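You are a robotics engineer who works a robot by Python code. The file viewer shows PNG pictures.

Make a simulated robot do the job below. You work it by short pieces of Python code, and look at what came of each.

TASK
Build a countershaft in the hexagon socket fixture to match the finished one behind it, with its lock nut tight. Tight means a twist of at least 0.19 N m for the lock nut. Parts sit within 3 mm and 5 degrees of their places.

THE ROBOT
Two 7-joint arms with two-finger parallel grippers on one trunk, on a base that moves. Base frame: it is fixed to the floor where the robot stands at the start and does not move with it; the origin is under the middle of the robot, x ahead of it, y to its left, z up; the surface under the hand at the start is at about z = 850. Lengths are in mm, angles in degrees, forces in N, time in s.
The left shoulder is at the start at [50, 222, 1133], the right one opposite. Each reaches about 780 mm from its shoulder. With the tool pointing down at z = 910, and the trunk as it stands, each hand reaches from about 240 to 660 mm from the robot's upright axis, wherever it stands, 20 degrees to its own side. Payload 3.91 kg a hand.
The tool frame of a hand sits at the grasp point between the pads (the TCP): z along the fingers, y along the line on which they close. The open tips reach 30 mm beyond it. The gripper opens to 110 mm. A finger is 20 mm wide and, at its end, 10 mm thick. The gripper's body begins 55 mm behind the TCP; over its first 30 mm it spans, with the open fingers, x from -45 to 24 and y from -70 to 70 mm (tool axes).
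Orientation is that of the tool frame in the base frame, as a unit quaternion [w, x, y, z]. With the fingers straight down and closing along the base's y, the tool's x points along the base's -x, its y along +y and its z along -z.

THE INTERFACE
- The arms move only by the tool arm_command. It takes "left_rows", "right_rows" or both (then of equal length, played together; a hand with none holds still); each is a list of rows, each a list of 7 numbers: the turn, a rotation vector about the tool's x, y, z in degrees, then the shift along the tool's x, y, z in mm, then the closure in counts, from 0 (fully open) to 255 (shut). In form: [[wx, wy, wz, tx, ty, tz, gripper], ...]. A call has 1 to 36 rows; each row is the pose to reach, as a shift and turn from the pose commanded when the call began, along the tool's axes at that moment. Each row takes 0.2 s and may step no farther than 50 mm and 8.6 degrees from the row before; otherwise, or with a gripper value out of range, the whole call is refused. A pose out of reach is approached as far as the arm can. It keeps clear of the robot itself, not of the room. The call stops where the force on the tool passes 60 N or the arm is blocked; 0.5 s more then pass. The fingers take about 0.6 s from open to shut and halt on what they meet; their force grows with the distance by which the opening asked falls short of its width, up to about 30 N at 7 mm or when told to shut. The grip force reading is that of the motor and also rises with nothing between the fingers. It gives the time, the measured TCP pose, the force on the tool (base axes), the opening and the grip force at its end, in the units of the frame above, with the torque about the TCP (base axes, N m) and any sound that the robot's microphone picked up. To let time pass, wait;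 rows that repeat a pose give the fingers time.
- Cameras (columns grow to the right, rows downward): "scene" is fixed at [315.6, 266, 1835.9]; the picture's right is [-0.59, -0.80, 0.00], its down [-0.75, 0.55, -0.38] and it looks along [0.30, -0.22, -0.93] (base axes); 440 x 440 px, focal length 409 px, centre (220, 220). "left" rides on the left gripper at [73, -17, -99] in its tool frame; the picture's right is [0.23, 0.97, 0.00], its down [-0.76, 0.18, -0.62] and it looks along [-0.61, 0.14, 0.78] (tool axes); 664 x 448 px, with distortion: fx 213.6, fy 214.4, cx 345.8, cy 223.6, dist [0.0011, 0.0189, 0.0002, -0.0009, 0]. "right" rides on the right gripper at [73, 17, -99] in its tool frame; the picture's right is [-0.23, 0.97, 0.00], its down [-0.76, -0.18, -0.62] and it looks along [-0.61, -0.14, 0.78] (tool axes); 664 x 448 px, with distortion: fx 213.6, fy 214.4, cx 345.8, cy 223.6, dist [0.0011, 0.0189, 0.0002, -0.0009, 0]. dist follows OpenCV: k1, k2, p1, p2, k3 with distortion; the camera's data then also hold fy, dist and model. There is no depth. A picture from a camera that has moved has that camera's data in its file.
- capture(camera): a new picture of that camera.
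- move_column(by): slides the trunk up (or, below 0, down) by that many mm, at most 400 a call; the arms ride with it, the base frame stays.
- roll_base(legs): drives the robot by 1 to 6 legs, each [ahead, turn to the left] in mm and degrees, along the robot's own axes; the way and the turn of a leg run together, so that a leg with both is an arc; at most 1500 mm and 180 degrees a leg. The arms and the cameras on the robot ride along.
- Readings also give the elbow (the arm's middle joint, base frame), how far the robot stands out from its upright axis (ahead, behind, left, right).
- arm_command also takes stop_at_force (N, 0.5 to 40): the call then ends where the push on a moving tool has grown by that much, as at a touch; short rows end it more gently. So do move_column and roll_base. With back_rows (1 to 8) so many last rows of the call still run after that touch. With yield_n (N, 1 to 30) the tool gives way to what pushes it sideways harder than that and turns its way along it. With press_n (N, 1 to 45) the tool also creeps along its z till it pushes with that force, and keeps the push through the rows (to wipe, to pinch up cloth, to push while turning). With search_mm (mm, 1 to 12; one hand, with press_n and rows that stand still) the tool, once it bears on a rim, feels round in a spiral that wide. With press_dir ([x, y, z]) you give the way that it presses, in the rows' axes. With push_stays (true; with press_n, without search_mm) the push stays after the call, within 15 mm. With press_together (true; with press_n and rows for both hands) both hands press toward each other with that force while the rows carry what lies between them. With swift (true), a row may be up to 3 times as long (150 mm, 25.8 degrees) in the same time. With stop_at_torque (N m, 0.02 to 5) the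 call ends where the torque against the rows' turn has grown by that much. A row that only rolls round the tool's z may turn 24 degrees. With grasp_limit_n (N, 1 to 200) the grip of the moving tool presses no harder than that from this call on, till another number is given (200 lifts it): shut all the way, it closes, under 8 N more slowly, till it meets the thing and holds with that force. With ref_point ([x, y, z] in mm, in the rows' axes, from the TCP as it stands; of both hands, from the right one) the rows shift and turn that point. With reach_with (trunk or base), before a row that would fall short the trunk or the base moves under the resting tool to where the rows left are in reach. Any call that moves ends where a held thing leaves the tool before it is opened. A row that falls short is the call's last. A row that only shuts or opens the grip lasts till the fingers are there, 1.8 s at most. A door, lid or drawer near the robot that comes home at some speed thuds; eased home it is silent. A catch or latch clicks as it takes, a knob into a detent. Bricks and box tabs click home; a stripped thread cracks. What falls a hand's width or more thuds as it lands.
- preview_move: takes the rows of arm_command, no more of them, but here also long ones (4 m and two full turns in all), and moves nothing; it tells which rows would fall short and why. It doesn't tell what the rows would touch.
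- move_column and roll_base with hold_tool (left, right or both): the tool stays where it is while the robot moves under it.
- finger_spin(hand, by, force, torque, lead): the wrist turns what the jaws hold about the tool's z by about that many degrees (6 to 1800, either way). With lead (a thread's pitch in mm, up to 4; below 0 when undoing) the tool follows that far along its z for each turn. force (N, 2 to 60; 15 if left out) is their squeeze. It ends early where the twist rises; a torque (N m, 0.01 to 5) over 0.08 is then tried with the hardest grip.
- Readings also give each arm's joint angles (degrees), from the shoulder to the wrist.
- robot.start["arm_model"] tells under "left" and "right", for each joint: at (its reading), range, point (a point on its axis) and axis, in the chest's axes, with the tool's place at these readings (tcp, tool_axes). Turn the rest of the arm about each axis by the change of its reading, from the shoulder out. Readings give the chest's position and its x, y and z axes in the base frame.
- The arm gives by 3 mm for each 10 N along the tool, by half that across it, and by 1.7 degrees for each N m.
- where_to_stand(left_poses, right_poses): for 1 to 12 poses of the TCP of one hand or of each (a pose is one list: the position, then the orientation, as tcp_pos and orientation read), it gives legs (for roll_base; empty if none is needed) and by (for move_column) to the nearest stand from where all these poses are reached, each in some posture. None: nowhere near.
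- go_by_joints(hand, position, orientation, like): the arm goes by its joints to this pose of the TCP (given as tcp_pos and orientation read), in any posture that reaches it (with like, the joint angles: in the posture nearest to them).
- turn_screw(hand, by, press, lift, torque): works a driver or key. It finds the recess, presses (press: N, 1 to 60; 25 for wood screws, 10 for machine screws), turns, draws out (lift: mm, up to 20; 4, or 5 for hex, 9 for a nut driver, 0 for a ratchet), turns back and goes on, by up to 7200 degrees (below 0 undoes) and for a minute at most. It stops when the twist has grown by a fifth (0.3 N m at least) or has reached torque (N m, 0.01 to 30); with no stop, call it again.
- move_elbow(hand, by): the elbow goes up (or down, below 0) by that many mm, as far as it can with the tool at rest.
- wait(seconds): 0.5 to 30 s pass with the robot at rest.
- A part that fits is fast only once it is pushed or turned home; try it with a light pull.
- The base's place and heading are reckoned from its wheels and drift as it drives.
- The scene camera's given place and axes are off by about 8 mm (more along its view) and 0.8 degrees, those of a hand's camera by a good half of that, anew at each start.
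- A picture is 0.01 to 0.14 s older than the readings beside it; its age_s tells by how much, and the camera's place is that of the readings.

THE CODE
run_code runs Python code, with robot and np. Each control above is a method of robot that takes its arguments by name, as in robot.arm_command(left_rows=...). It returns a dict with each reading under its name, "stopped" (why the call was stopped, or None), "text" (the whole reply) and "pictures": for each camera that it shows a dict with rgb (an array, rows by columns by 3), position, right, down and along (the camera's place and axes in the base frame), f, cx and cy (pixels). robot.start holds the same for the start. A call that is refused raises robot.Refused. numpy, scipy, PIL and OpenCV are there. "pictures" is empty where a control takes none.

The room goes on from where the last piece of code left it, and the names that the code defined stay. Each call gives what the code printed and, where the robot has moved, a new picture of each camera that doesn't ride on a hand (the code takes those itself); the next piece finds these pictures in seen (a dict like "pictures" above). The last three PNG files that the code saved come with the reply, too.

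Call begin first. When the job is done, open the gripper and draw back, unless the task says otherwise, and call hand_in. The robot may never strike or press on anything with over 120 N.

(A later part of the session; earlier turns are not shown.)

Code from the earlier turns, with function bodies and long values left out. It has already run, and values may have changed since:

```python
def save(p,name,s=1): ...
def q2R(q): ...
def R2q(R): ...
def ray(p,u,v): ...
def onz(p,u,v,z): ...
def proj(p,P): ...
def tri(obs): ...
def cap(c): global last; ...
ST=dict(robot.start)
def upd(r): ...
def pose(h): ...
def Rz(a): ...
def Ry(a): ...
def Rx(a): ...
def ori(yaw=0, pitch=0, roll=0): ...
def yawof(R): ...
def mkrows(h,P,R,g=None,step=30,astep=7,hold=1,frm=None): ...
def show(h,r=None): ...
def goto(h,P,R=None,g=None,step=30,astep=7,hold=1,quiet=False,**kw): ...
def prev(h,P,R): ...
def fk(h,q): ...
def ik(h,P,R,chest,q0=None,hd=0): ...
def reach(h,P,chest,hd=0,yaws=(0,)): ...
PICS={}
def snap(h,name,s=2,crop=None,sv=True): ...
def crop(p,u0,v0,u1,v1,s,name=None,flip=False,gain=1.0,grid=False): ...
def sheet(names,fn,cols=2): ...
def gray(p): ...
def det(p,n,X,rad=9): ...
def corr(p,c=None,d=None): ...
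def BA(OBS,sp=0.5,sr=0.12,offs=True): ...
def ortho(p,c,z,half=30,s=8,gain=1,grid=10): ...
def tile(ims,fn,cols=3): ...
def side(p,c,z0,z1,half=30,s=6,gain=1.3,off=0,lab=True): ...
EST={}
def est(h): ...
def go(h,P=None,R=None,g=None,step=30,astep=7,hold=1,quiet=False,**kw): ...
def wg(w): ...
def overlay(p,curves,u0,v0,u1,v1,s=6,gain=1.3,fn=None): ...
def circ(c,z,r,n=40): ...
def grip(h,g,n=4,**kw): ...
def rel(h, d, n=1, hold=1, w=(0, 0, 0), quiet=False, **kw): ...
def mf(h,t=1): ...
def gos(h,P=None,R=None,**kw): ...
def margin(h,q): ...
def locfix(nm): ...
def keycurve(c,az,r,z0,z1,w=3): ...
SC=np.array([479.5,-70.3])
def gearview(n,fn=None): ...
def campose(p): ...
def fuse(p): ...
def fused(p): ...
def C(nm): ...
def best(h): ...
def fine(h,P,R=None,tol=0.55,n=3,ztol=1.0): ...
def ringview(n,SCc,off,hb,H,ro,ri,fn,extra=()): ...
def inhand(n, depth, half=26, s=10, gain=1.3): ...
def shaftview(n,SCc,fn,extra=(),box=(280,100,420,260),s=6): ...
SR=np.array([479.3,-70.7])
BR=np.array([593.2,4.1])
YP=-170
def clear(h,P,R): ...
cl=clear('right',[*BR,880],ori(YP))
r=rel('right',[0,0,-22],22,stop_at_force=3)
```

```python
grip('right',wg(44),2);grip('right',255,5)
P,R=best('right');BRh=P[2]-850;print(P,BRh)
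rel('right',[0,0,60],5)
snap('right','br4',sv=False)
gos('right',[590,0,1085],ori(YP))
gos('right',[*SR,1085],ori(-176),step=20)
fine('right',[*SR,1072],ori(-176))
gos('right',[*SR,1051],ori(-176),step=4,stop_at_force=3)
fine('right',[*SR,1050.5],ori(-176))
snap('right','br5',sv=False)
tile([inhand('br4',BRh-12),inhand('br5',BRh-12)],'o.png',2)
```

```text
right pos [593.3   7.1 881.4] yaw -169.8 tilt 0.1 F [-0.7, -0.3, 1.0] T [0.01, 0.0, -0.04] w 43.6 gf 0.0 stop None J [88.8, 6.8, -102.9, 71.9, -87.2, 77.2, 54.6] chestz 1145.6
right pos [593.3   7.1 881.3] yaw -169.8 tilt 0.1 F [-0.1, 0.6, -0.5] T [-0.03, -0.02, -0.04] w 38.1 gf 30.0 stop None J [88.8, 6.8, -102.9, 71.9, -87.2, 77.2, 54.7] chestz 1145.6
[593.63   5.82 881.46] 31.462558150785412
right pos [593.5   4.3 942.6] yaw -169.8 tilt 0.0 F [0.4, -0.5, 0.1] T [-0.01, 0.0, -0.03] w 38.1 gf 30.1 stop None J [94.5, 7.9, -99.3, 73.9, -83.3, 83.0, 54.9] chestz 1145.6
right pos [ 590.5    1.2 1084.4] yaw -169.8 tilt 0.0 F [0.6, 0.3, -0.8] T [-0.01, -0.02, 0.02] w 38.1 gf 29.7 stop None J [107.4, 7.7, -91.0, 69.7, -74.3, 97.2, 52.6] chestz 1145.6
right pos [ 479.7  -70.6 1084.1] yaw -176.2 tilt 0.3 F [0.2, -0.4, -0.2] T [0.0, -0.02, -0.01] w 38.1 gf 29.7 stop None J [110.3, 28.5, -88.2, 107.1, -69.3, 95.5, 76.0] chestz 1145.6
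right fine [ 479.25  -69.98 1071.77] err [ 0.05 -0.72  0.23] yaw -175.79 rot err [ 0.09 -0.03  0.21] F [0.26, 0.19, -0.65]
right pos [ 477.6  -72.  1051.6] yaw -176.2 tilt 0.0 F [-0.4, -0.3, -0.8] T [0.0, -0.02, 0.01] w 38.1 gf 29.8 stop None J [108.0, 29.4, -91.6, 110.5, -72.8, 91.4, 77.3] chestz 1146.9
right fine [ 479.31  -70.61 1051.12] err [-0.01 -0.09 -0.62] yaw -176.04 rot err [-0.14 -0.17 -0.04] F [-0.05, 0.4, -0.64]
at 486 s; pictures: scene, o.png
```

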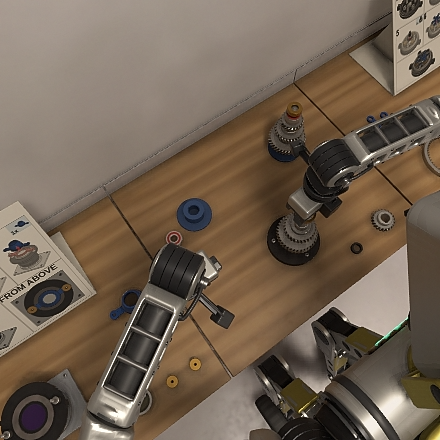

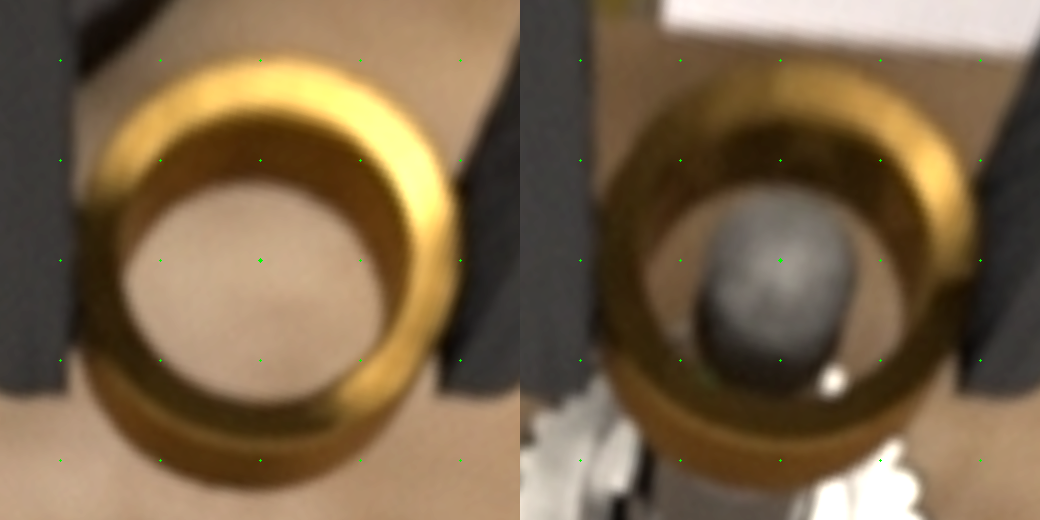

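```python
r=rel('right',[0,0,-18],9,stop_at_force=3)
fine('right',[*SR,1033],ori(-176))
r=rel('right',[0,0,-21],18,stop_at_force=3);mf('right')
if not r['stopped']:
    fine('right',[*SR,1012],ori(-176))
    r=rel('right',[0,0,-20],20,stop_at_force=5);mf('right')
print(best('right')[0])
```

```text
right pos [ 479.2  -69.1 1031.1] yaw -176.0 tilt 0.3 F [0.6, 0.4, -0.7] T [-0.02, 0.02, 0.01] w 38.1 gf 29.6 stop None J [105.9, 29.4, -93.0, 111.4, -75.5, 89.3, 77.4] chestz 1146.9
right fine [ 480.17  -70.72 1032.68] err [-0.87  0.02  0.32] yaw -176.02 rot err [ 0.13  0.14 -0.02] F [-0.07, -0.02, -0.32]
right pos [ 479.4  -69.7 1012.7] yaw -176.0 tilt 0.3 F [0.7, -0.5, -0.8] T [0.01, -0.01, 0.02] w 38.1 gf 30.1 stop None J [103.9, 29.2, -94.5, 111.8, -77.8, 87.9, 77.7] chestz 1146.9
  meanF [-0.2, -0.08, -0.41] T [0.0, 0.0, -0.02] [ 479.5  -69.7 1012.9]
right fine [ 479.29  -70.36 1012.52] err [ 0.01 -0.34 -0.52] yaw -175.99 rot err [0.2  0.11 0.01] F [0.15, -0.1, -0.34]
right pos [479.4 -69.9 995.2] yaw -175.9 tilt 0.3 F [-0.1, -1.1, 0.3] T [-0.04, 0.04, 0.01] w 38.1 gf 30.1 stop stopped in row 20 (right hand): the force on the tool changed by as much as was asked; the commanded pose now lies on the row's line, as far along as the tool got J [102.1, 29.5, -95.7, 112.7, -80.3, 86.1, 78.2] chestz 1146.8
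  >> stopped in row 20 (right hand): the force on the tool changed by as much as was asked; the commanded pose now lies on the row's line, as far along as the tool got
  meanF [0.06, -0.34, 0.18] T [0.0, 0.03, -0.03] [479.4 -69.9 995.2]
[479.16 -70.89 995.44]
at 503 s; pictures: scene
```

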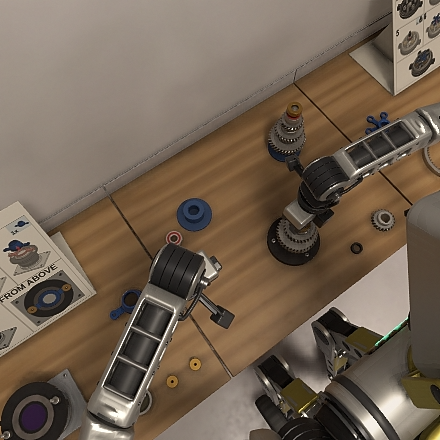

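```python
grip('right',wg(46),2);grip('right',wg(70),2)
rel('right',[0,0,95],7)
gos('right',[460,-230,1060],ori(-150))
GS=np.array([388.5,-286.])
gos('right',[420,-286,960],ori(-150))
gos('right',[*GS,925],ori(-150),step=15);snap('right','gs1',sv=False)
gos('right',[*GS,925],ori(-60));snap('right','gs2',sv=False)
gos('right',[*GS,925],ori(-205));snap('right','gs3',sv=False)
tile([ortho(C(n),GS,874,22,10,1.3) for n in ('gs1','gs2','gs3')],'o.png',3)
```

```text
right pos [479.7 -69.4 995.3] yaw -175.9 tilt 0.3 F [0.8, -0.7, 0.0] T [0.0, -0.02, 0.02] w 46.0 gf 0.0 stop None J [102.1, 29.4, -95.7, 112.6, -80.3, 86.1, 78.2] chestz 1146.9
right pos [479.7 -69.4 995.3] yaw -175.9 tilt 0.3 F [-0.4, -0.5, -0.3] T [0.01, 0.01, 0.02] w 70.1 gf 0.0 stop None J [102.1, 29.4, -95.7, 112.6, -80.3, 86.1, 78.2] chestz 1146.9
right pos [ 477.7  -71.8 1090. ] yaw -175.9 tilt 0.2 F [0.2, 0.2, 0.3] T [-0.03, 0.01, 0.02] w 70.1 gf 0.1 stop None J [110.7, 28.9, -87.7, 107.4, -69.0, 96.0, 75.9] chestz 1146.9
right pos [ 461.8 -227.6 1060.2] yaw -150.1 tilt 0.2 F [0.2, 0.1, -0.2] T [0.0, 0.0, 0.01] w 70.1 gf 0.1 stop None J [105.5, 60.1, -86.1, 121.4, -74.0, 100.5, 33.1] chestz 1147.4
right pos [ 420.3 -284.9  961.6] yaw -149.7 tilt 0.4 F [0.0, 0.0, 0.2] T [0.05, 0.02, 0.0] w 70.1 gf 0.0 stop None J [92.9, 78.0, -92.3, 133.0, -89.1, 89.9, 24.6] chestz 1147.4
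right pos [ 387.7 -287.7  926.6] yaw -150.2 tilt 0.4 F [-0.3, 0.3, -0.4] T [0.0, 0.01, -0.04] w 70.1 gf 0.0 stop None J [87.5, 82.8, -95.7, 139.6, -96.7, 85.0, 27.2] chestz 1147.4
right pos [ 390.2 -285.7  923.1] yaw -60.0 tilt 0.2 F [-0.2, -0.4, 0.6] T [0.03, -0.01, -0.03] w 70.1 gf 0.0 stop None J [82.7, 81.9, -92.5, 138.8, -98.0, 84.6, -62.9] chestz 1152.4
right pos [ 387.9 -286.   924. ] yaw 154.8 tilt 0.3 F [0.5, -0.1, -0.3] T [0.03, 0.0, 0.02] w 70.1 gf 0.2 stop None J [77.6, 82.6, -87.3, 139.0, -98.2, 84.7, 81.8] chestz 1154.7
at 520 s; pictures: scene, o.png
```

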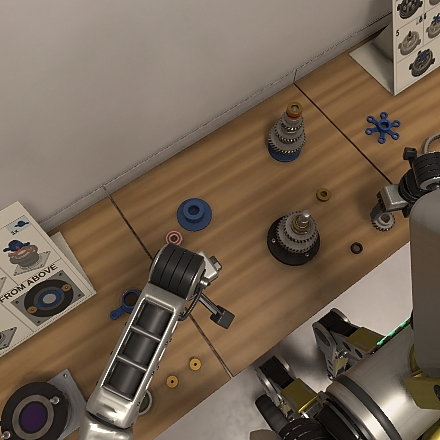

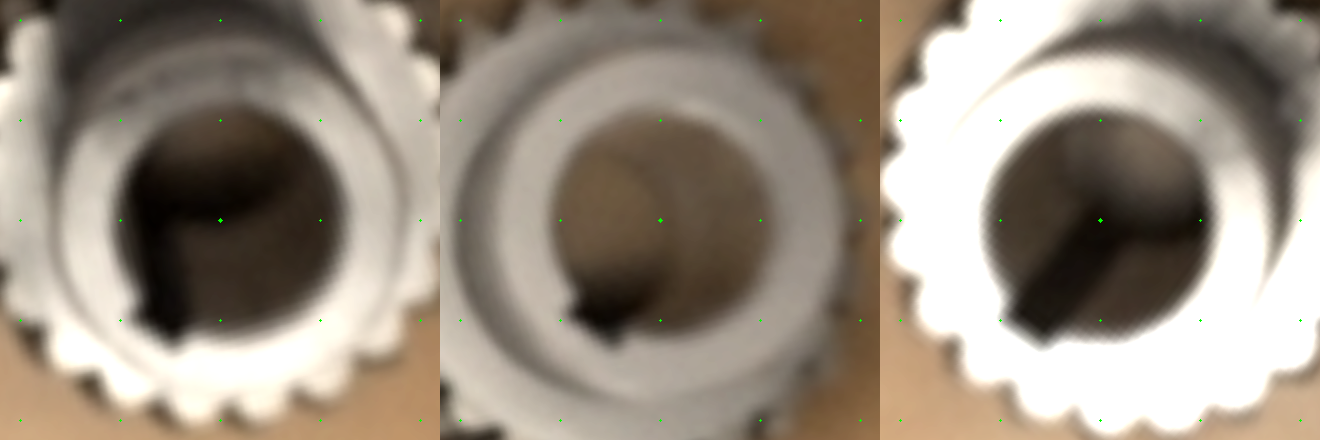

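```python
GS=np.array([388.3,-286.3]);YP=-125
gos('right',[*GS,922],ori(YP),g=wg(46))
gos('right',[*GS,911],ori(YP),step=6)
fine('right',[*GS,910],ori(YP))
snap('right','gs4',sv=False)
im=ortho(C('gs4'),GS,874,26,10,1.3)
tile([im],'o2.png',1)
r=rel('right',[0,0,-22],22,stop_at_force=3);P=best('right')[0];print(P)
assert 890<P[2]<896
rel('right',[*np.clip((GS-P[:2])*0.7,-1,1),1.3],2)
grip('right',wg(40),2);grip('right',255,5)
P,R=best('right');GSh=P[2]-850;print(P,GSh)
snap('right','gs5',sv=False)
rel('right',[0,0,30],6);mf('right')
snap('right','gs6',sv=False)
tile([inhand(n,GSh-24,22) for n in ('gs5','gs6')],'o.png',2)
```

```text
right pos [ 388.9 -284.6  922.1] yaw -124.7 tilt 0.1 F [0.1, 0.3, 0.2] T [-0.02, 0.01, 0.01] w 45.5 gf 0.0 stop None J [74.6, 81.8, -84.8, 138.8, -98.9, 85.2, 2.0] chestz 1154.7
right pos [ 388.1 -289.   910. ] yaw -125.0 tilt 0.1 F [0.0, 0.0, 0.3] T [0.03, 0.04, 0.02] w 45.5 gf 0.1 stop None J [72.9, 82.0, -85.9, 138.3, -101.1, 83.4, 1.7] chestz 1154.7
right fine [ 388.09 -286.63  910.65] err [ 0.21  0.33 -0.65] yaw -125.07 rot err [-0.1  -0.3  -0.07] F [-0.01, 0.04, -0.26]
right pos [ 388.2 -286.1  892.4] yaw -125.1 tilt 0.3 F [-0.7, 0.8, 1.8] T [0.0, -0.01, 0.04] w 45.5 gf 0.1 stop stopped in row 20 (right hand): the force on the tool changed by as much as was asked; the commanded pose now lies on the row's line, as far along as the tool got J [70.2, 81.6, -87.3, 137.7, -104.6, 80.6, 2.1] chestz 1154.6
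  >> stopped in row 20 (right hand): the force on the tool changed by as much as was asked; the commanded pose now lies on the row's line, as far along as the tool got
[ 388.46 -286.83  893.44]
right pos [ 387.1 -285.   894.4] yaw -125.1 tilt 0.3 F [-0.8, -0.5, -0.7] T [0.0, 0.03, -0.04] w 45.5 gf 0.1 stop None J [70.3, 81.4, -87.2, 137.9, -104.4, 80.8, 2.5] chestz 1154.7
right pos [ 386.9 -284.8  894.4] yaw -125.1 tilt 0.5 F [-0.9, 0.1, 0.6] T [-0.04, 0.0, -0.04] w 40.0 gf 0.0 stop None J [70.2, 81.4, -87.3, 138.3, -105.1, 80.8, 2.9] chestz 1154.7
right pos [ 386.9 -284.9  894.4] yaw -125.1 tilt 0.4 F [-0.4, -0.3, 0.4] T [-0.01, 0.07, 0.02] w 35.2 gf 30.6 stop None J [70.3, 81.4, -87.2, 138.2, -104.9, 80.8, 2.8] chestz 1154.7
[ 387.59 -285.41  894.56] 44.55707791802445
right pos [ 387.6 -285.1  924.9] yaw -125.0 tilt 0.6 F [0.3, -0.3, -2.1] T [0.0, 0.03, 0.0] w 35.2 gf 29.9 stop None J [73.6, 82.5, -83.4, 139.6, -99.2, 85.1, 2.2] chestz 1154.7
  meanF [-0.08, -0.01, -2.45] T [0.01, -0.02, 0.01] [ 387.5 -285.1  924.6]
at 540 s; pictures: scene, o2.png, o.png
```

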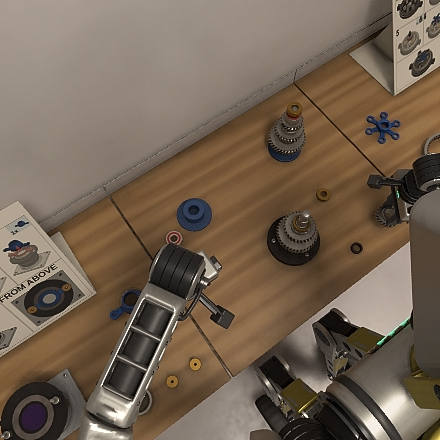

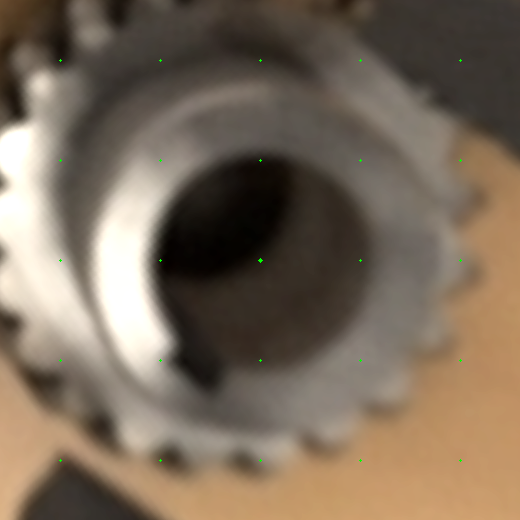

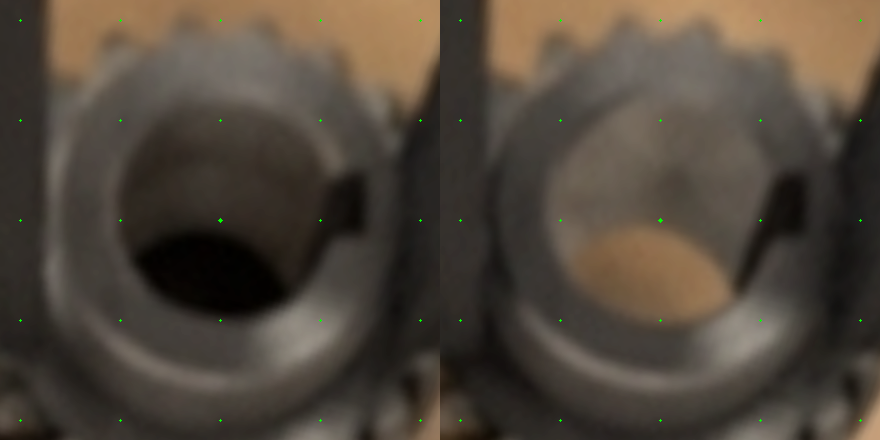

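```python
YQ=-1.2;T0=SR-np.array([1.3,0])
gos('right',[430,-270,1000],ori(-110),step=15)
gos('right',[480,-190,1095],ori(-60),step=15,astep=6)
gos('right',[*T0,1095],ori(YQ),step=15,astep=6)
fine('right',[*T0,1084],ori(YQ))
snap('right','gs7',sv=False);shaftview('gs7',SR,'o2.png')
gos('right',[*T0,1052],ori(YQ),step=3,stop_at_force=3)
fine('right',[*T0,1051],ori(YQ))
snap('right','gs8',sv=False)
tile([inhand(n,GSh-24,22) for n in ('gs7','gs8')],'o.png',2)
```

```text
right pos [ 430.7 -272.4  999.3] yaw -110.2 tilt 0.3 F [1.1, 0.5, -2.7] T [0.02, 0.02, 0.01] w 35.2 gf 29.9 stop None J [83.0, 73.1, -74.4, 130.9, -85.3, 98.1, -12.1] chestz 1154.7
right pos [ 479.1 -189.1 1093. ] yaw -60.1 tilt 0.3 F [-0.3, 0.1, -2.5] T [0.03, -0.01, 0.01] w 35.2 gf 30.6 stop None J [102.4, 50.0, -79.0, 115.0, -73.3, 104.9, -51.9] chestz 1155.6
right pos [ 477.7  -72.5 1094.6] yaw -1.1 tilt 0.3 F [-0.5, -0.2, -1.2] T [0.01, 0.0, 0.0] w 35.2 gf 30.2 stop None J [103.2, 28.3, -79.6, 107.8, -73.5, 101.7, -96.6] chestz 1154.0
right fine [ 478.49  -70.02 1083.69] err [-0.49 -0.68  0.31] yaw -1.33 rot err [-0.04  0.34 -0.13] F [-0.11, 0.16, -2.41]
right pos [ 476.7  -70.  1051.6] yaw -1.3 tilt 0.2 F [0.0, -1.1, -1.6] T [-0.01, 0.01, 0.03] w 35.2 gf 29.7 stop None J [98.7, 29.2, -82.5, 111.1, -78.5, 98.0, -95.7] chestz 1154.0
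right fine [ 477.43  -71.07 1051.39] err [ 0.57  0.37 -0.39] yaw -1.24 rot err [-0.26 -0.03 -0.04] F [0.24, -0.33, -2.11]
at 558 s; pictures: scene, o2.png, o.png
```

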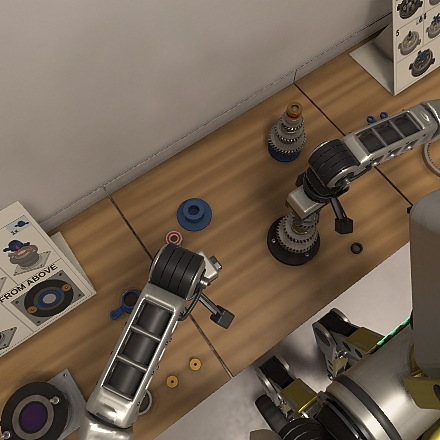

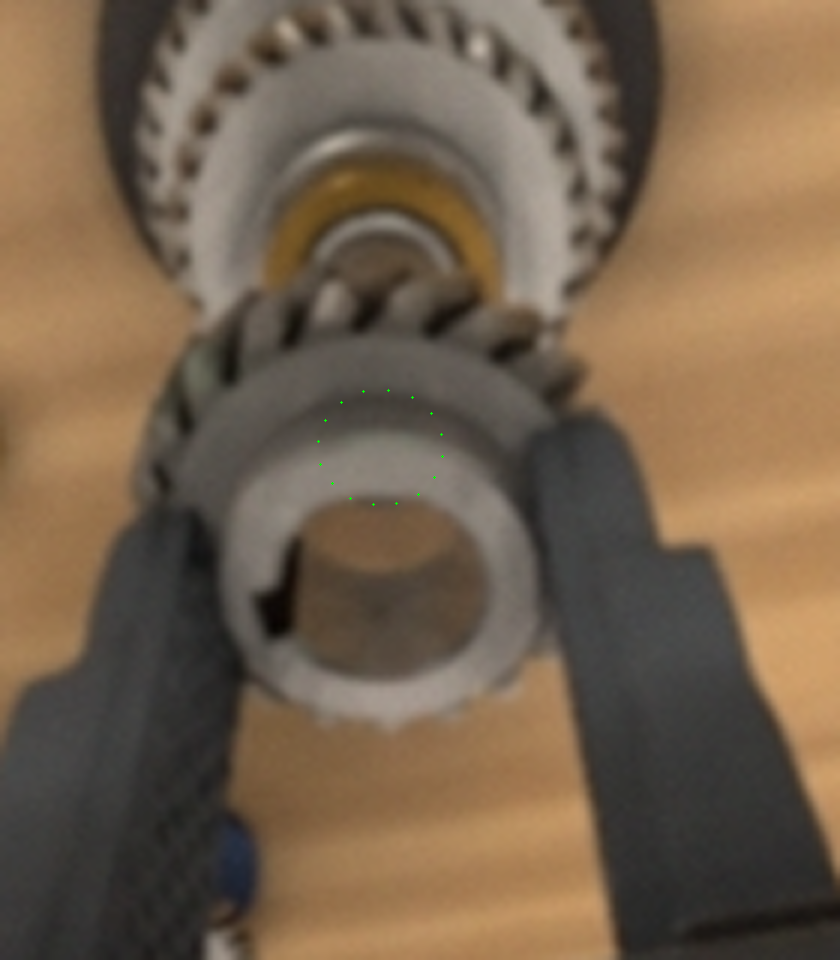

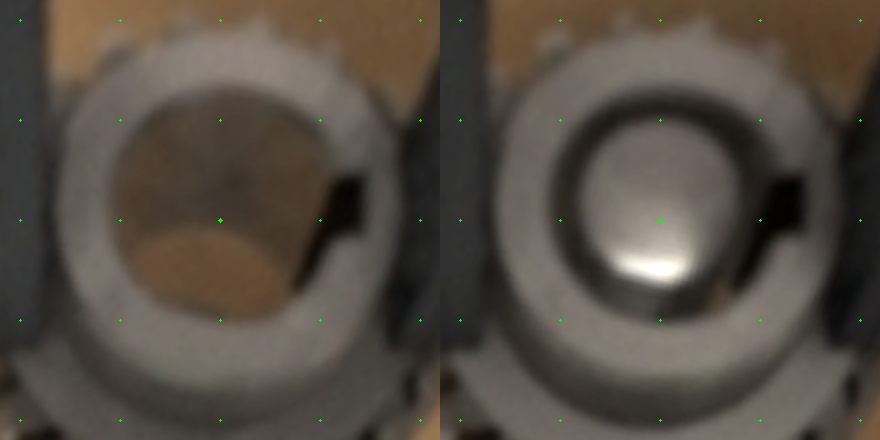

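```python
rel('right',[0.4,0.5,0],1)
r=rel('right',[0,0,-17],20,stop_at_force=5);mf('right')
if not r['stopped']:
    r=rel('right',[0,0,-19],19,stop_at_force=8);mf('right')
print(best('right')[0])
```

```text
right pos [ 477.6  -68.9 1051. ] yaw -1.3 tilt 0.2 F [-0.3, -0.2, -2.3] T [-0.01, 0.0, -0.01] w 35.2 gf 30.1 stop None J [98.7, 28.7, -82.7, 110.6, -78.7, 98.2, -95.7] chestz 1154.0
right pos [ 478.8  -68.8 1035.3] yaw -1.3 tilt 0.2 F [0.3, -0.2, -2.7] T [-0.01, -0.01, 0.01] w 35.2 gf 29.7 stop None J [97.0, 28.9, -83.9, 111.4, -80.8, 96.8, -95.6] chestz 1154.0
  meanF [0.21, -0.1, -2.55] T [0.0, 0.02, 0.01] [ 478.8  -68.9 1035.3]
right pos [ 478.6  -69.8 1019.8] yaw -1.3 tilt 0.2 F [-0.1, 0.7, -2.0] T [-0.02, 0.0, 0.01] w 35.2 gf 29.9 stop stopped in row 19 (right hand): the force on the tool changed by as much as was asked; the commanded pose now lies on the row's line, as far along as the tool got J [95.4, 29.1, -84.9, 112.0, -82.7, 95.6, -95.5] chestz 1153.9
  >> stopped in row 19 (right hand): the force on the tool changed by as much as was asked; the commanded pose now lies on the row's line, as far along as the tool got
  meanF [-0.44, -0.4, -2.61] T [-0.05, 0.01, -0.01] [ 478.7  -69.8 1020. ]
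[ 478.55  -69.58 1020.27]
at 570 s; pictures: scene
```

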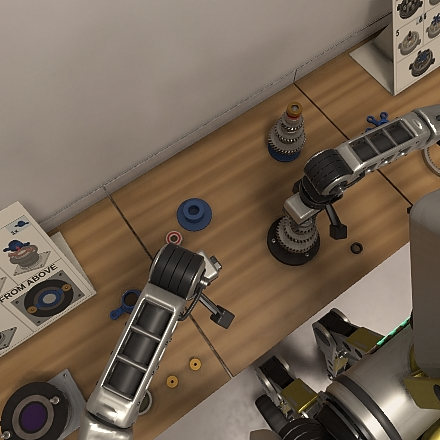

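```python
grip('right',wg(42),2);grip('right',wg(70),2)
rel('right',[0,0,75],6)
snap('right','gs9',sv=False);crop(PICS['gs9'],280,100,420,260,5,'o2.png',gain=1.4)
gos('right',[490,-330,1090],ori(0))
EST.pop('left',None)
BE=np.array([652.,168.])
gos('left',[620,170,1040],ori(20))
gos('left',[*BE,925],ori(20),step=20);snap('left','be1',sv=False)
gos('left',[*BE,925],ori(110));snap('left','be2',sv=False)
tile([ortho(C(n),BE,862,28,8,1.3) for n in ('be1','be2')],'o.png',2)
```

```text
right pos [ 478.8  -69.  1022.1] yaw -1.3 tilt 0.2 F [0.4, 0.6, 0.6] T [0.05, 0.0, -0.01] w 41.3 gf 0.1 stop None J [95.4, 29.1, -84.9, 112.1, -82.7, 95.6, -95.3] chestz 1154.0
right pos [ 478.8  -69.  1022.1] yaw -1.3 tilt 0.2 F [-0.6, 0.3, 0.1] T [0.0, -0.02, 0.02] w 69.4 gf 0.2 stop None J [95.4, 29.1, -84.9, 112.1, -82.7, 95.6, -95.3] chestz 1154.0
right pos [ 477.9  -68.3 1094.9] yaw -1.3 tilt 0.2 F [0.1, 0.0, -0.7] T [0.02, -0.02, -0.01] w 69.4 gf 0.0 stop None J [106.0, 27.8, -82.4, 107.1, -71.8, 100.2, -97.0] chestz 1151.9
right pos [ 490.2 -331.5 1090.9] yaw 0.5 tilt 0.2 F [-0.3, 0.0, 0.1] T [-0.04, -0.01, 0.04] w 69.4 gf 0.0 stop None J [101.8, 70.2, -79.7, 109.2, -78.5, 108.5, -139.1] chestz 1156.8
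left pos [ 619.5  170.  1039.1] yaw 19.7 tilt 0.3 F [-0.8, 0.0, -0.4] T [0.02, 0.0, 0.01] w 110.1 gf 0.0 stop None J [105.2, 33.1, -99.8, 81.3, -77.2, 90.9, -113.0] chestz 1156.8
left pos [653.8 167.5 924.5] yaw 20.1 tilt 0.2 F [-0.3, 1.0, 0.1] T [-0.01, 0.0, -0.01] w 110.1 gf 0.0 stop None J [93.7, 28.1, -104.4, 71.4, -82.7, 78.8, -117.5] chestz 1155.6
left pos [651.9 166.9 926.6] yaw 110.0 tilt 0.2 F [0.7, 0.1, 0.2] T [0.0, -0.05, 0.01] w 110.1 gf 0.1 stop None J [94.5, 27.9, -105.7, 71.8, -81.9, 78.6, -27.3] chestz 1155.5
at 583 s; pictures: scene, o2.png, o.png
```

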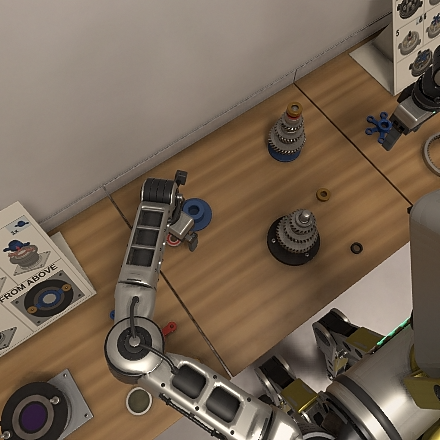

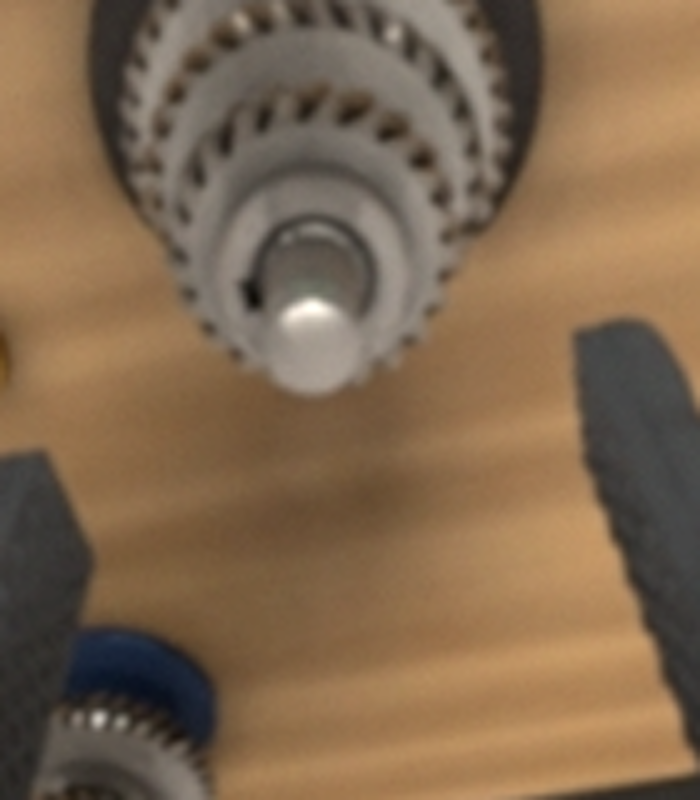

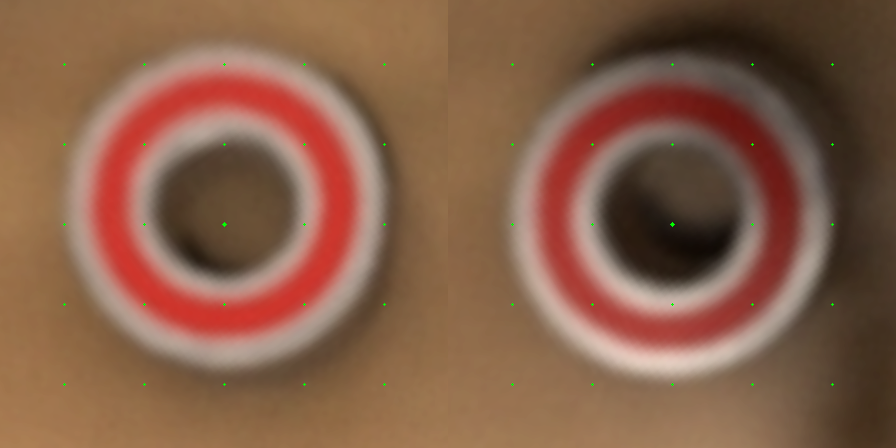

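```python
BE=np.array([653.7,168.1]);YP=110
gos('left',[*BE,900],ori(YP),g=wg(56),step=8)
fine('left',[*BE,898],ori(YP))
r=rel('left',[0,0,-22],22,stop_at_force=3);P=best('left')[0];print(P)
assert 877<P[2]<883
rel('left',[0,0,2],2)
grip('left',wg(46),2);grip('left',255,5)
P,R=best('left');BEh=P[2]-850;print(P,BEh)
rel('left',[0,0,70],6);mf('left')
snap('left','be3',sv=False)
gos('left',[600,100,1085],ori(100))
gos('left',[*SC,1085],ori(90),step=20)
fine('left',[*SC,1069],ori(90))
snap('left','be4',sv=False)
tile([inhand('be3',BEh-12,24),inhand('be4',BEh-12,24)],'o.png',2)
overlay(C('be4'),[circ(SC,1030.5,8,16),circ(SC,1000,17.5,24),circ(SC,916.5,47.5,48)],280,80,420,240,6,1.4,'o2.png');
```

```text
left pos [653.6 168.9 900.3] yaw 110.0 tilt 0.2 F [-1.2, 0.7, -0.6] T [0.02, -0.01, -0.02] w 56.4 gf 0.1 stop None J [91.9, 27.4, -106.4, 70.4, -83.2, 76.1, -28.0] chestz 1155.5
left fine [653.83 168.49 897.84] err [-0.13 -0.39  0.16] yaw 110.03 rot err [-0.02  0.14  0.03] F [0.21, 0.0, 0.04]
left pos [654.1 168.  880.6] yaw 110.0 tilt 0.2 F [0.2, 0.9, 0.2] T [-0.01, -0.01, -0.01] w 56.4 gf 0.0 stop stopped in row 21 (left hand): the force on the tool changed by as much as was asked; the commanded pose now lies on the row's line, as far along as the tool got J [89.6, 26.6, -106.8, 69.0, -84.2, 74.2, -28.3] chestz 1155.5
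  >> stopped in row 21 (left hand): the force on the tool changed by as much as was asked; the commanded pose now lies on the row's line, as far along as the tool got
[653.64 168.16 880.29]
left pos [653.4 168.2 881.2] yaw 110.0 tilt 0.2 F [0.0, 0.5, 1.1] T [0.01, -0.03, -0.05] w 56.4 gf 0.0 stop None J [89.8, 26.7, -106.7, 68.9, -84.1, 74.4, -28.5] chestz 1155.5
left pos [653.5 168.3 881.4] yaw 110.0 tilt 0.2 F [-0.3, -0.2, -0.6] T [0.01, 0.0, 0.0] w 46.3 gf 0.1 stop None J [89.8, 26.7, -106.7, 68.9, -84.1, 74.4, -28.5] chestz 1155.5
left pos [653.5 168.3 881.3] yaw 110.0 tilt 0.2 F [-1.2, 1.4, -0.4] T [-0.01, -0.01, 0.02] w 38.7 gf 29.7 stop None J [89.8, 26.7, -106.7, 68.9, -84.1, 74.4, -28.5] chestz 1155.5
[653.69 168.57 881.92] 31.921190583114708
left pos [652.6 168.9 950.9] yaw 110.0 tilt 0.2 F [-0.3, -0.2, -0.4] T [0.03, 0.01, -0.01] w 38.7 gf 30.1 stop None J [96.4, 28.2, -103.9, 71.6, -81.2, 81.7, -27.9] chestz 1155.5
  meanF [-0.39, 0.06, -0.62] T [0.02, -0.03, 0.0] [652.9 168.8 950.7]
left pos [ 599.    98.7 1085.5] yaw 100.0 tilt 0.4 F [0.3, 0.1, 0.3] T [-0.01, 0.0, 0.0] w 38.7 gf 29.8 stop None J [110.1, 24.5, -97.1, 80.6, -72.1, 94.0, -24.1] chestz 1153.2
left pos [ 481.3  -70.4 1084. ] yaw 90.3 tilt 0.3 F [0.5, 0.5, -1.9] T [-0.03, -0.03, -0.02] w 38.7 gf 30.4 stop None J [112.4, 2.5, -92.3, 87.2, -67.5, 90.1, -5.3] chestz 1155.4
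left fine [ 478.89  -70.19 1069.29] err [ 0.61 -0.11 -0.29] yaw 90.09 rot err [ 0.   -0.04  0.09] F [0.23, 0.16, -0.47]
at 608 s; pictures: scene, o.png, o2.png
```

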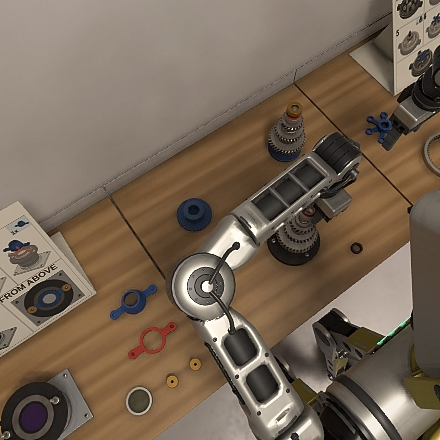

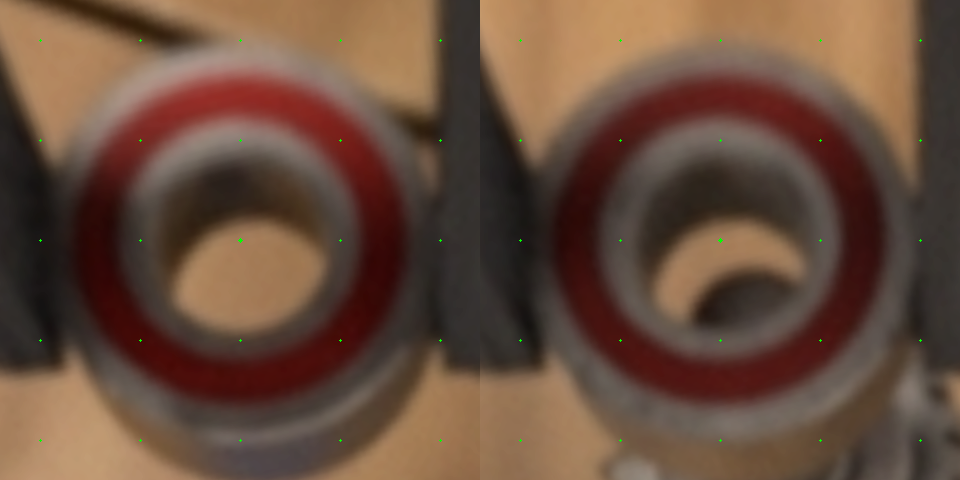

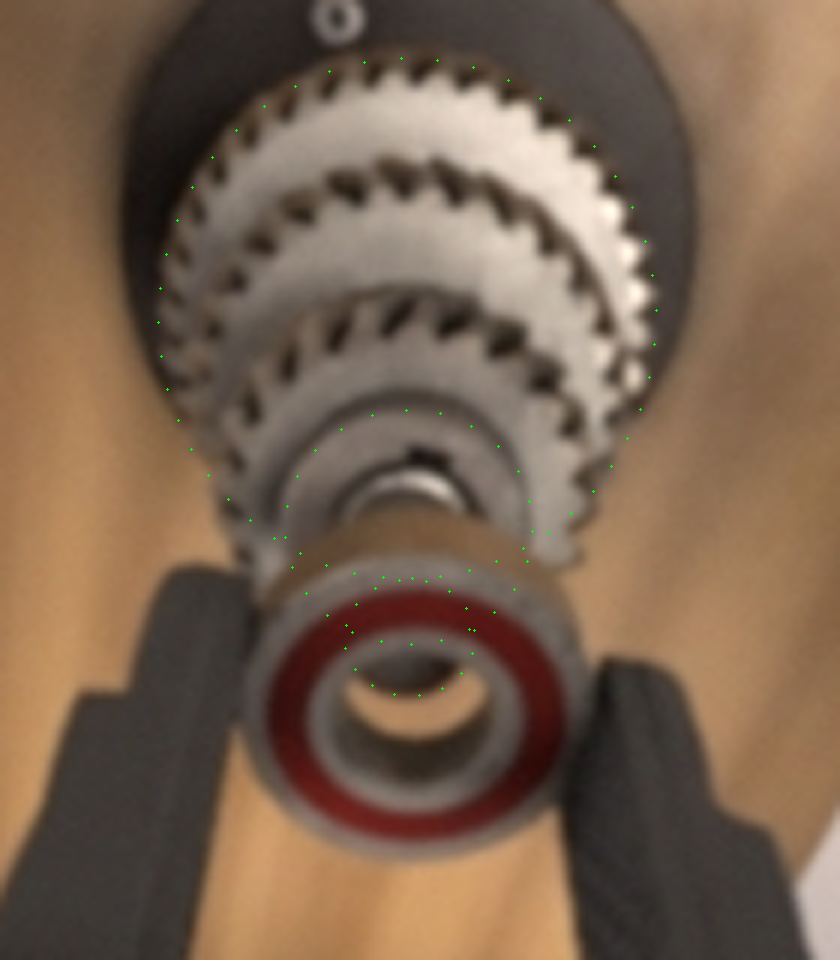

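```python
rel('left',[1.0,0,0],1)
r=rel('left',[0,0,-14],16,stop_at_force=3);mf('left');print(best('left')[0])
snap('left','be5',sv=False);tile([inhand('be5',BEh-12,24)],'o.png',1)
```

```text
left pos [ 479.3  -69.6 1068. ] yaw 90.1 tilt 0.1 F [0.7, -0.5, -0.5] T [-0.01, 0.01, -0.01] w 38.7 gf 30.3 stop None J [110.9, 2.8, -93.4, 88.8, -69.1, 88.3, -4.6] chestz 1155.4
left pos [ 479.2  -70.3 1059.3] yaw 90.1 tilt 0.1 F [-0.4, 0.1, 0.0] T [-0.03, 0.02, 0.0] w 38.7 gf 30.2 stop stopped in row 15 (left hand): the force on the tool changed by as much as was asked; the commanded pose now lies on the row's line, as far along as the tool got J [110.1, 2.9, -94.0, 89.5, -69.9, 87.4, -4.3] chestz 1155.4
  >> stopped in row 15 (left hand): the force on the tool changed by as much as was asked; the commanded pose now lies on the row's line, as far along as the tool got
  meanF [-0.1, 0.02, -0.91] T [-0.01, -0.01, 0.03] [ 479.2  -70.3 1059.4]
[ 479.57  -70.17 1060.24]
at 614 s; pictures: scene, o.png
```

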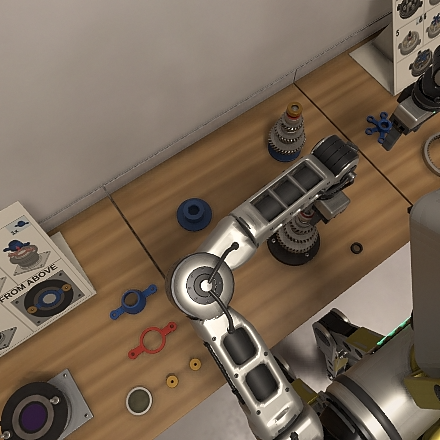

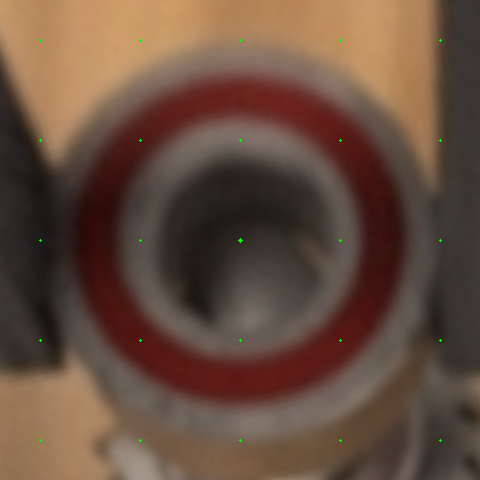

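```python
tile([inhand('be5',29.7,14,20,1.8),inhand('be4',1069.3-1030.5,14,20,1.8)],'o.png',2)
rel('left',[0,0,-2],4);mf('left',2);print(best('left')[0])
```

```text
left pos [ 479.6  -69.7 1056.2] yaw 90.1 tilt 0.1 F [-0.1, 0.2, -0.7] T [0.02, 0.02, -0.01] w 38.7 gf 29.7 stop None J [109.9, 2.9, -94.2, 89.6, -70.1, 87.2, -4.2] chestz 1155.3
  meanF [-0.06, 0.07, -0.68] T [0.0, 0.0, -0.01] [ 479.6  -69.7 1056. ]
[ 479.89  -69.55 1057.57]
at 617 s; pictures: scene, o.png
```

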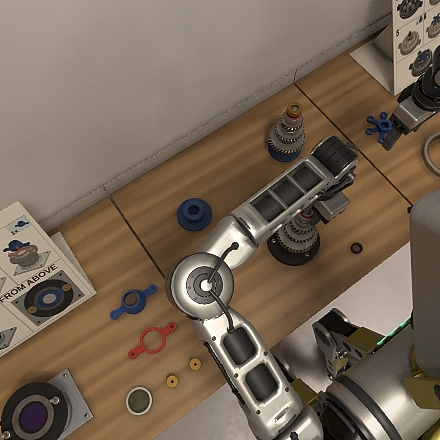

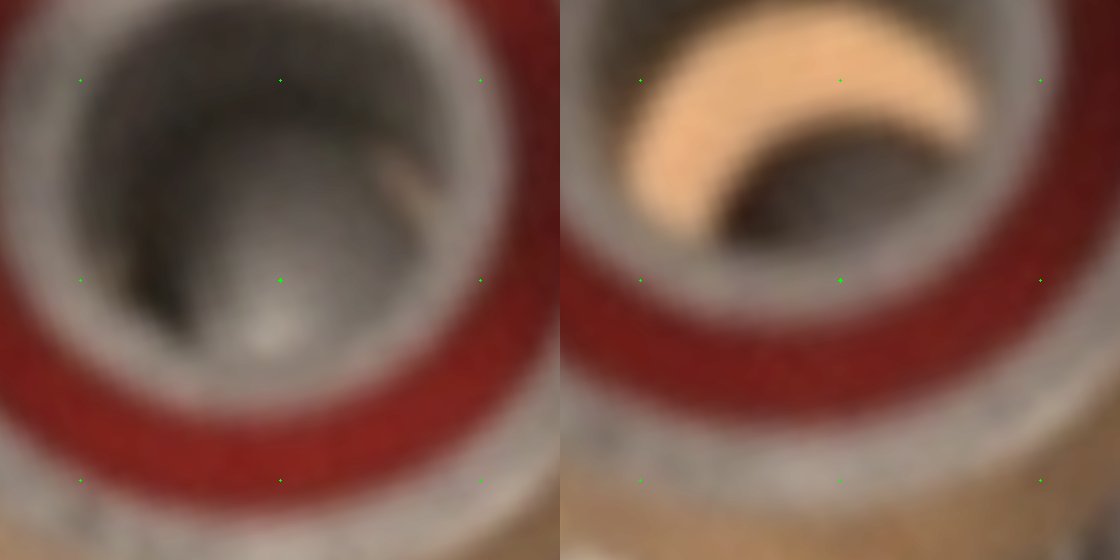

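```python
r=rel('left',[0,0,-14],18,stop_at_force=6);mf('left');print(best('left')[0])
if not r['stopped']:
    r=rel('left',[0,0,-16],18,stop_at_force=8);mf('left');print(best('left')[0])
snap('left','be6',sv=False);crop(PICS['be6'],280,100,420,260,5,'o.png',gain=1.5);
```

```text
left pos [ 480.4  -69.5 1050.7] yaw 90.1 tilt 0.2 F [-2.2, 1.8, 0.0] T [0.05, 0.04, 0.0] w 38.7 gf 30.6 stop stopped in row 13 (left hand): the force on the tool changed by as much as was asked; the commanded pose now lies on the row's line, as far along as the tool got J [109.3, 2.8, -94.7, 89.8, -70.6, 86.7, -4.2] chestz 1155.4
  >> stopped in row 13 (left hand): the force on the tool changed by as much as was asked; the commanded pose now lies on the row's line, as far along as the tool got
  meanF [-2.08, 2.14, 0.67] T [0.03, 0.04, 0.03] [ 480.4  -69.5 1050.7]
[ 480.26  -69.47 1051.23]
at 622 s; pictures: scene, o.png
```

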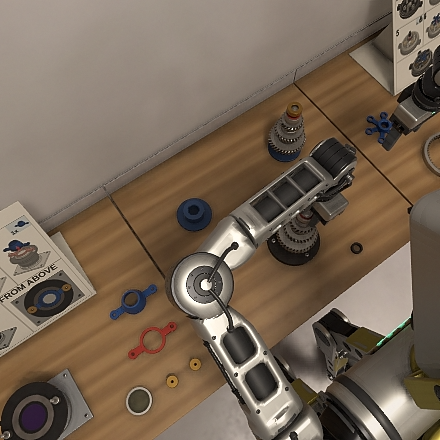

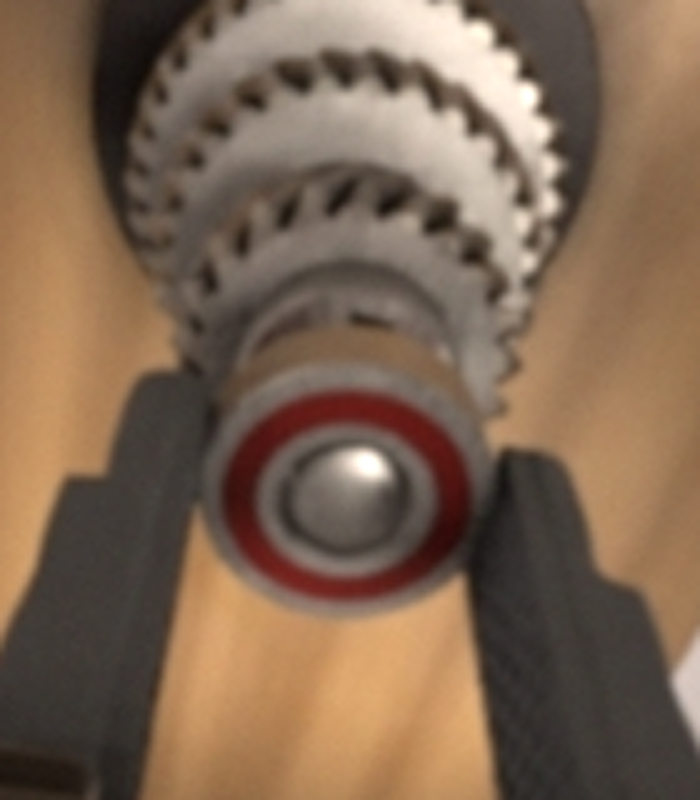

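```python
rel('left',[-0.5,0.5,0],1);mf('left')
r=rel('left',[0,0,-12],16,stop_at_force=8);mf('left');print(best('left')[0])
```

```text
left pos [ 480.4  -69.5 1050.7] yaw 90.1 tilt 0.2 F [-1.6, 1.5, 0.1] T [0.06, 0.04, -0.02] w 38.7 gf 30.2 stop None J [109.3, 2.8, -94.7, 89.8, -70.6, 86.7, -4.2] chestz 1155.4
  meanF [-1.83, 1.9, 0.64] T [0.07, 0.03, -0.03] [ 480.4  -69.5 1050.7]
left pos [ 480.1  -69.3 1037.9] yaw 90.1 tilt 0.2 F [-1.9, 0.8, -0.4] T [0.0, 0.05, 0.04] w 38.7 gf 30.3 stop None J [108.1, 2.9, -95.7, 90.6, -71.8, 85.5, -3.7] chestz 1155.4
  meanF [-2.02, 1.33, 0.2] T [0.02, 0.04, 0.0] [ 480.1  -69.3 1037.8]
[ 480.04  -69.11 1037.91]
at 629 s; pictures: scene
```

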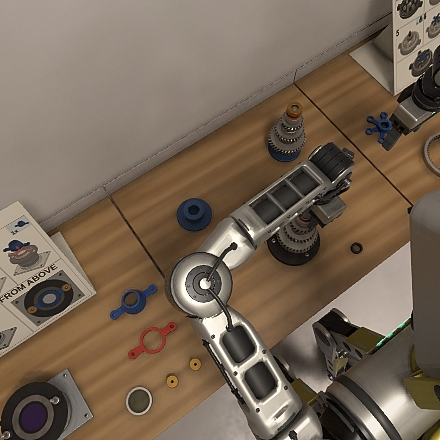

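```python
r=rel('left',[-0.4,0.3,-12],16,stop_at_force=12);mf('left');print(best('left')[0]);print(r['text'][-600:])
```

```text
left pos [ 479.3  -69.5 1031.9] yaw 90.2 tilt 0.1 F [-0.2, 1.0, 9.0] T [0.01, 0.1, 0.01] w 38.7 gf 30.1 stop None J [107.5, 3.0, -96.2, 91.2, -72.6, 84.6, -3.3] chestz 1155.0
  meanF [-0.12, 0.91, 8.64] T [0.02, 0.07, 0.02] [ 479.3  -69.5 1031.9]
[ 479.97  -69.25 1031.59]
: [490.0, -331.3, 1090.8]
right_orientation: [0.0, -0.002, 1.0, 0.002]
right_contact_force: [-0.1, 0.4, 0.0]
right_torque: [0.03, 0.01, 0.03]
right_width: 69.4
right_grasp_force: 0.0
right_joint angles: [101.9, 70.0, -79.6, 109.1, -78.4, 108.7, -139.0]
right_elbow: [274.3, -494.3, 1180.4]
left joints allow a turn about the tool's z of: [170.0, -210.0]
trunk travel left (down, up): [-397.0, 86.0]
robot x, y, heading: [108.3, 1.3, -0.1]
stands out: [431.0, 293.0, 293.0, 559.0]
chest position: [108.4, -0.1, 1155.0]
chest axes: [[1.0, -0.002, 0.0005], [0.002, 1.0, -0.0002], [-0.0005, 0.0002, 1.0]]
at 634 s; pictures: scene
```

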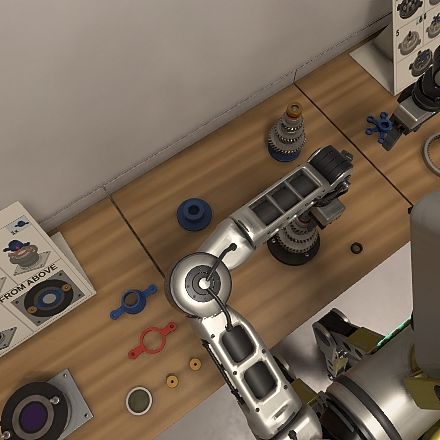

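```python
rel('left',[0,0,2],1)
grip('left',wg(46),2);grip('left',wg(70),2)
rel('left',[0,0,70],6)
gos('left',[490,120,1100],ori(40))
gos('left',[480,240,1100],ori(0))
EST.pop('right',None)
BS=np.array([372.,-185.])
for cz in (1155,1190,1225):
    print(cz,[ik('right',[*BS,z],ori(-60),np.array([108.2,-.4,cz]),[75,60,-88,138,-100,82,-40]) for z in (880,925)])
print(prev('right',[*BS,925],ori(-60)))
```

```text
left pos [ 479.3  -69.5 1031.9] yaw 90.2 tilt 0.0 F [1.0, 1.1, 4.3] T [-0.03, 0.0, -0.03] w 38.7 gf 29.9 stop None J [107.5, 3.0, -96.2, 91.3, -72.6, 84.6, -3.2] chestz 1154.9
left pos [ 479.3  -69.5 1032. ] yaw 90.2 tilt 0.0 F [-1.1, -0.5, -0.7] T [0.02, 0.0, -0.01] w 45.8 gf 0.1 stop None J [107.5, 3.0, -96.2, 91.3, -72.6, 84.7, -3.3] chestz 1155.0
left pos [ 479.3  -69.5 1032. ] yaw 90.2 tilt 0.0 F [-0.3, 0.8, -0.9] T [-0.04, -0.01, -0.02] w 69.5 gf 0.0 stop None J [107.5, 3.0, -96.2, 91.3, -72.6, 84.7, -3.3] chestz 1155.0
left pos [ 479.3  -68.6 1099.4] yaw 90.2 tilt 0.0 F [0.2, -0.1, 0.6] T [-0.01, 0.03, -0.01] w 69.5 gf 0.0 stop None J [113.1, 2.7, -90.5, 86.7, -66.9, 91.9, -5.5] chestz 1155.0
left pos [ 489.4  120.2 1099.4] yaw 39.7 tilt 0.2 F [-0.6, 0.1, 0.5] T [0.04, 0.02, 0.02] w 69.5 gf 0.0 stop None J [108.1, 37.5, -84.8, 109.1, -71.0, 100.3, -66.2] chestz 1152.9
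left pos [ 481.   241.2 1100.1] yaw 0.2 tilt 0.2 F [0.0, 0.1, 0.2] T [-0.01, 0.01, -0.02] w 69.5 gf 0.0 stop None J [104.6, 58.6, -79.8, 114.3, -73.0, 107.1, -120.7] chestz 1153.1
1155 [(array([  71.7 ,   58.96,  -93.61,  141.04, -110.99,   85.38,  -36.76]), np.float64(6.626078547900327e-06)), (array([  99.71,   56.87, -111.39,  142.  ,  -96.27,   77.95,  -35.28]), np.float64(6.1164437668804155))]
1190 [(array([  67.17,   57.93,  -96.98,  137.85, -117.89,   81.86,  -37.3 ]), np.float64(9.809519809174393e-06)), (array([  73.06,   59.18,  -92.55,  141.78, -108.83,   86.34,  -36.6 ]), np.float64(5.7664034625215415e-06))]
1225 [(array([  62.96,   56.48,  -99.75,  133.78, -123.76,   78.17,  -37.77]), np.float64(1.268893215020829e-05)), (array([  68.43,   58.27,  -96.08,  138.86, -116.03,   82.89,  -37.15]), np.float64(8.911239639745293e-06))]
every row is in reach
at 642 s; pictures: scene
```

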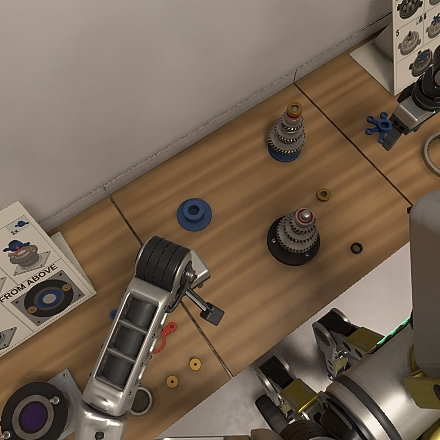

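```python
r=upd(robot.move_column(by=55));print(ST['chest position'],ST['robot x, y, heading']);EST.clear()
gos('right',[440,-240,960],ori(-20))
gos('right',[*BS,920],ori(-20),step=15);snap('right','bs1',sv=False)
gos('right',[*BS,920],ori(-90));snap('right','bs2',sv=False)
print(ST['chest position'],PICS['bs2']['tcp'],campose(PICS['bs2'])[0],fuse(PICS['bs2'])[0])
tile([ortho(C(n),BS,859,24,10,1.7) for n in ('bs1','bs2')],'o.png',2)
```

```text
[109.1, -0.3, 1210.1] [108.3, 1.2, -0.1]
right pos [ 438.9 -239.6  959.9] yaw -20.0 tilt 0.3 F [-0.7, 0.1, -0.9] T [0.01, -0.04, 0.0] w 69.4 gf 0.0 stop None J [82.7, 66.0, -94.4, 129.3, -99.5, 83.5, -96.1] chestz 1207.8
right pos [ 372.3 -185.7  922.4] yaw -20.0 tilt 0.2 F [0.1, -0.3, -0.3] T [0.01, 0.01, 0.02] w 69.4 gf 0.1 stop None J [74.5, 58.6, -98.7, 140.2, -112.2, 82.3, -76.3] chestz 1207.7
right pos [ 371.4 -186.3  919.8] yaw -90.1 tilt 0.1 F [-0.2, -0.5, 0.5] T [0.01, 0.04, 0.03] w 69.4 gf 0.0 stop None J [66.5, 58.8, -91.9, 139.9, -114.8, 85.3, -7.7] chestz 1210.8
[108.4, -1.1, 1210.8] [ 371.2 -186.2  919.8] [ 371.41 -186.43  919.06] [ 371.36 -186.49  919.73]
at 651 s; pictures: scene, o.png
```

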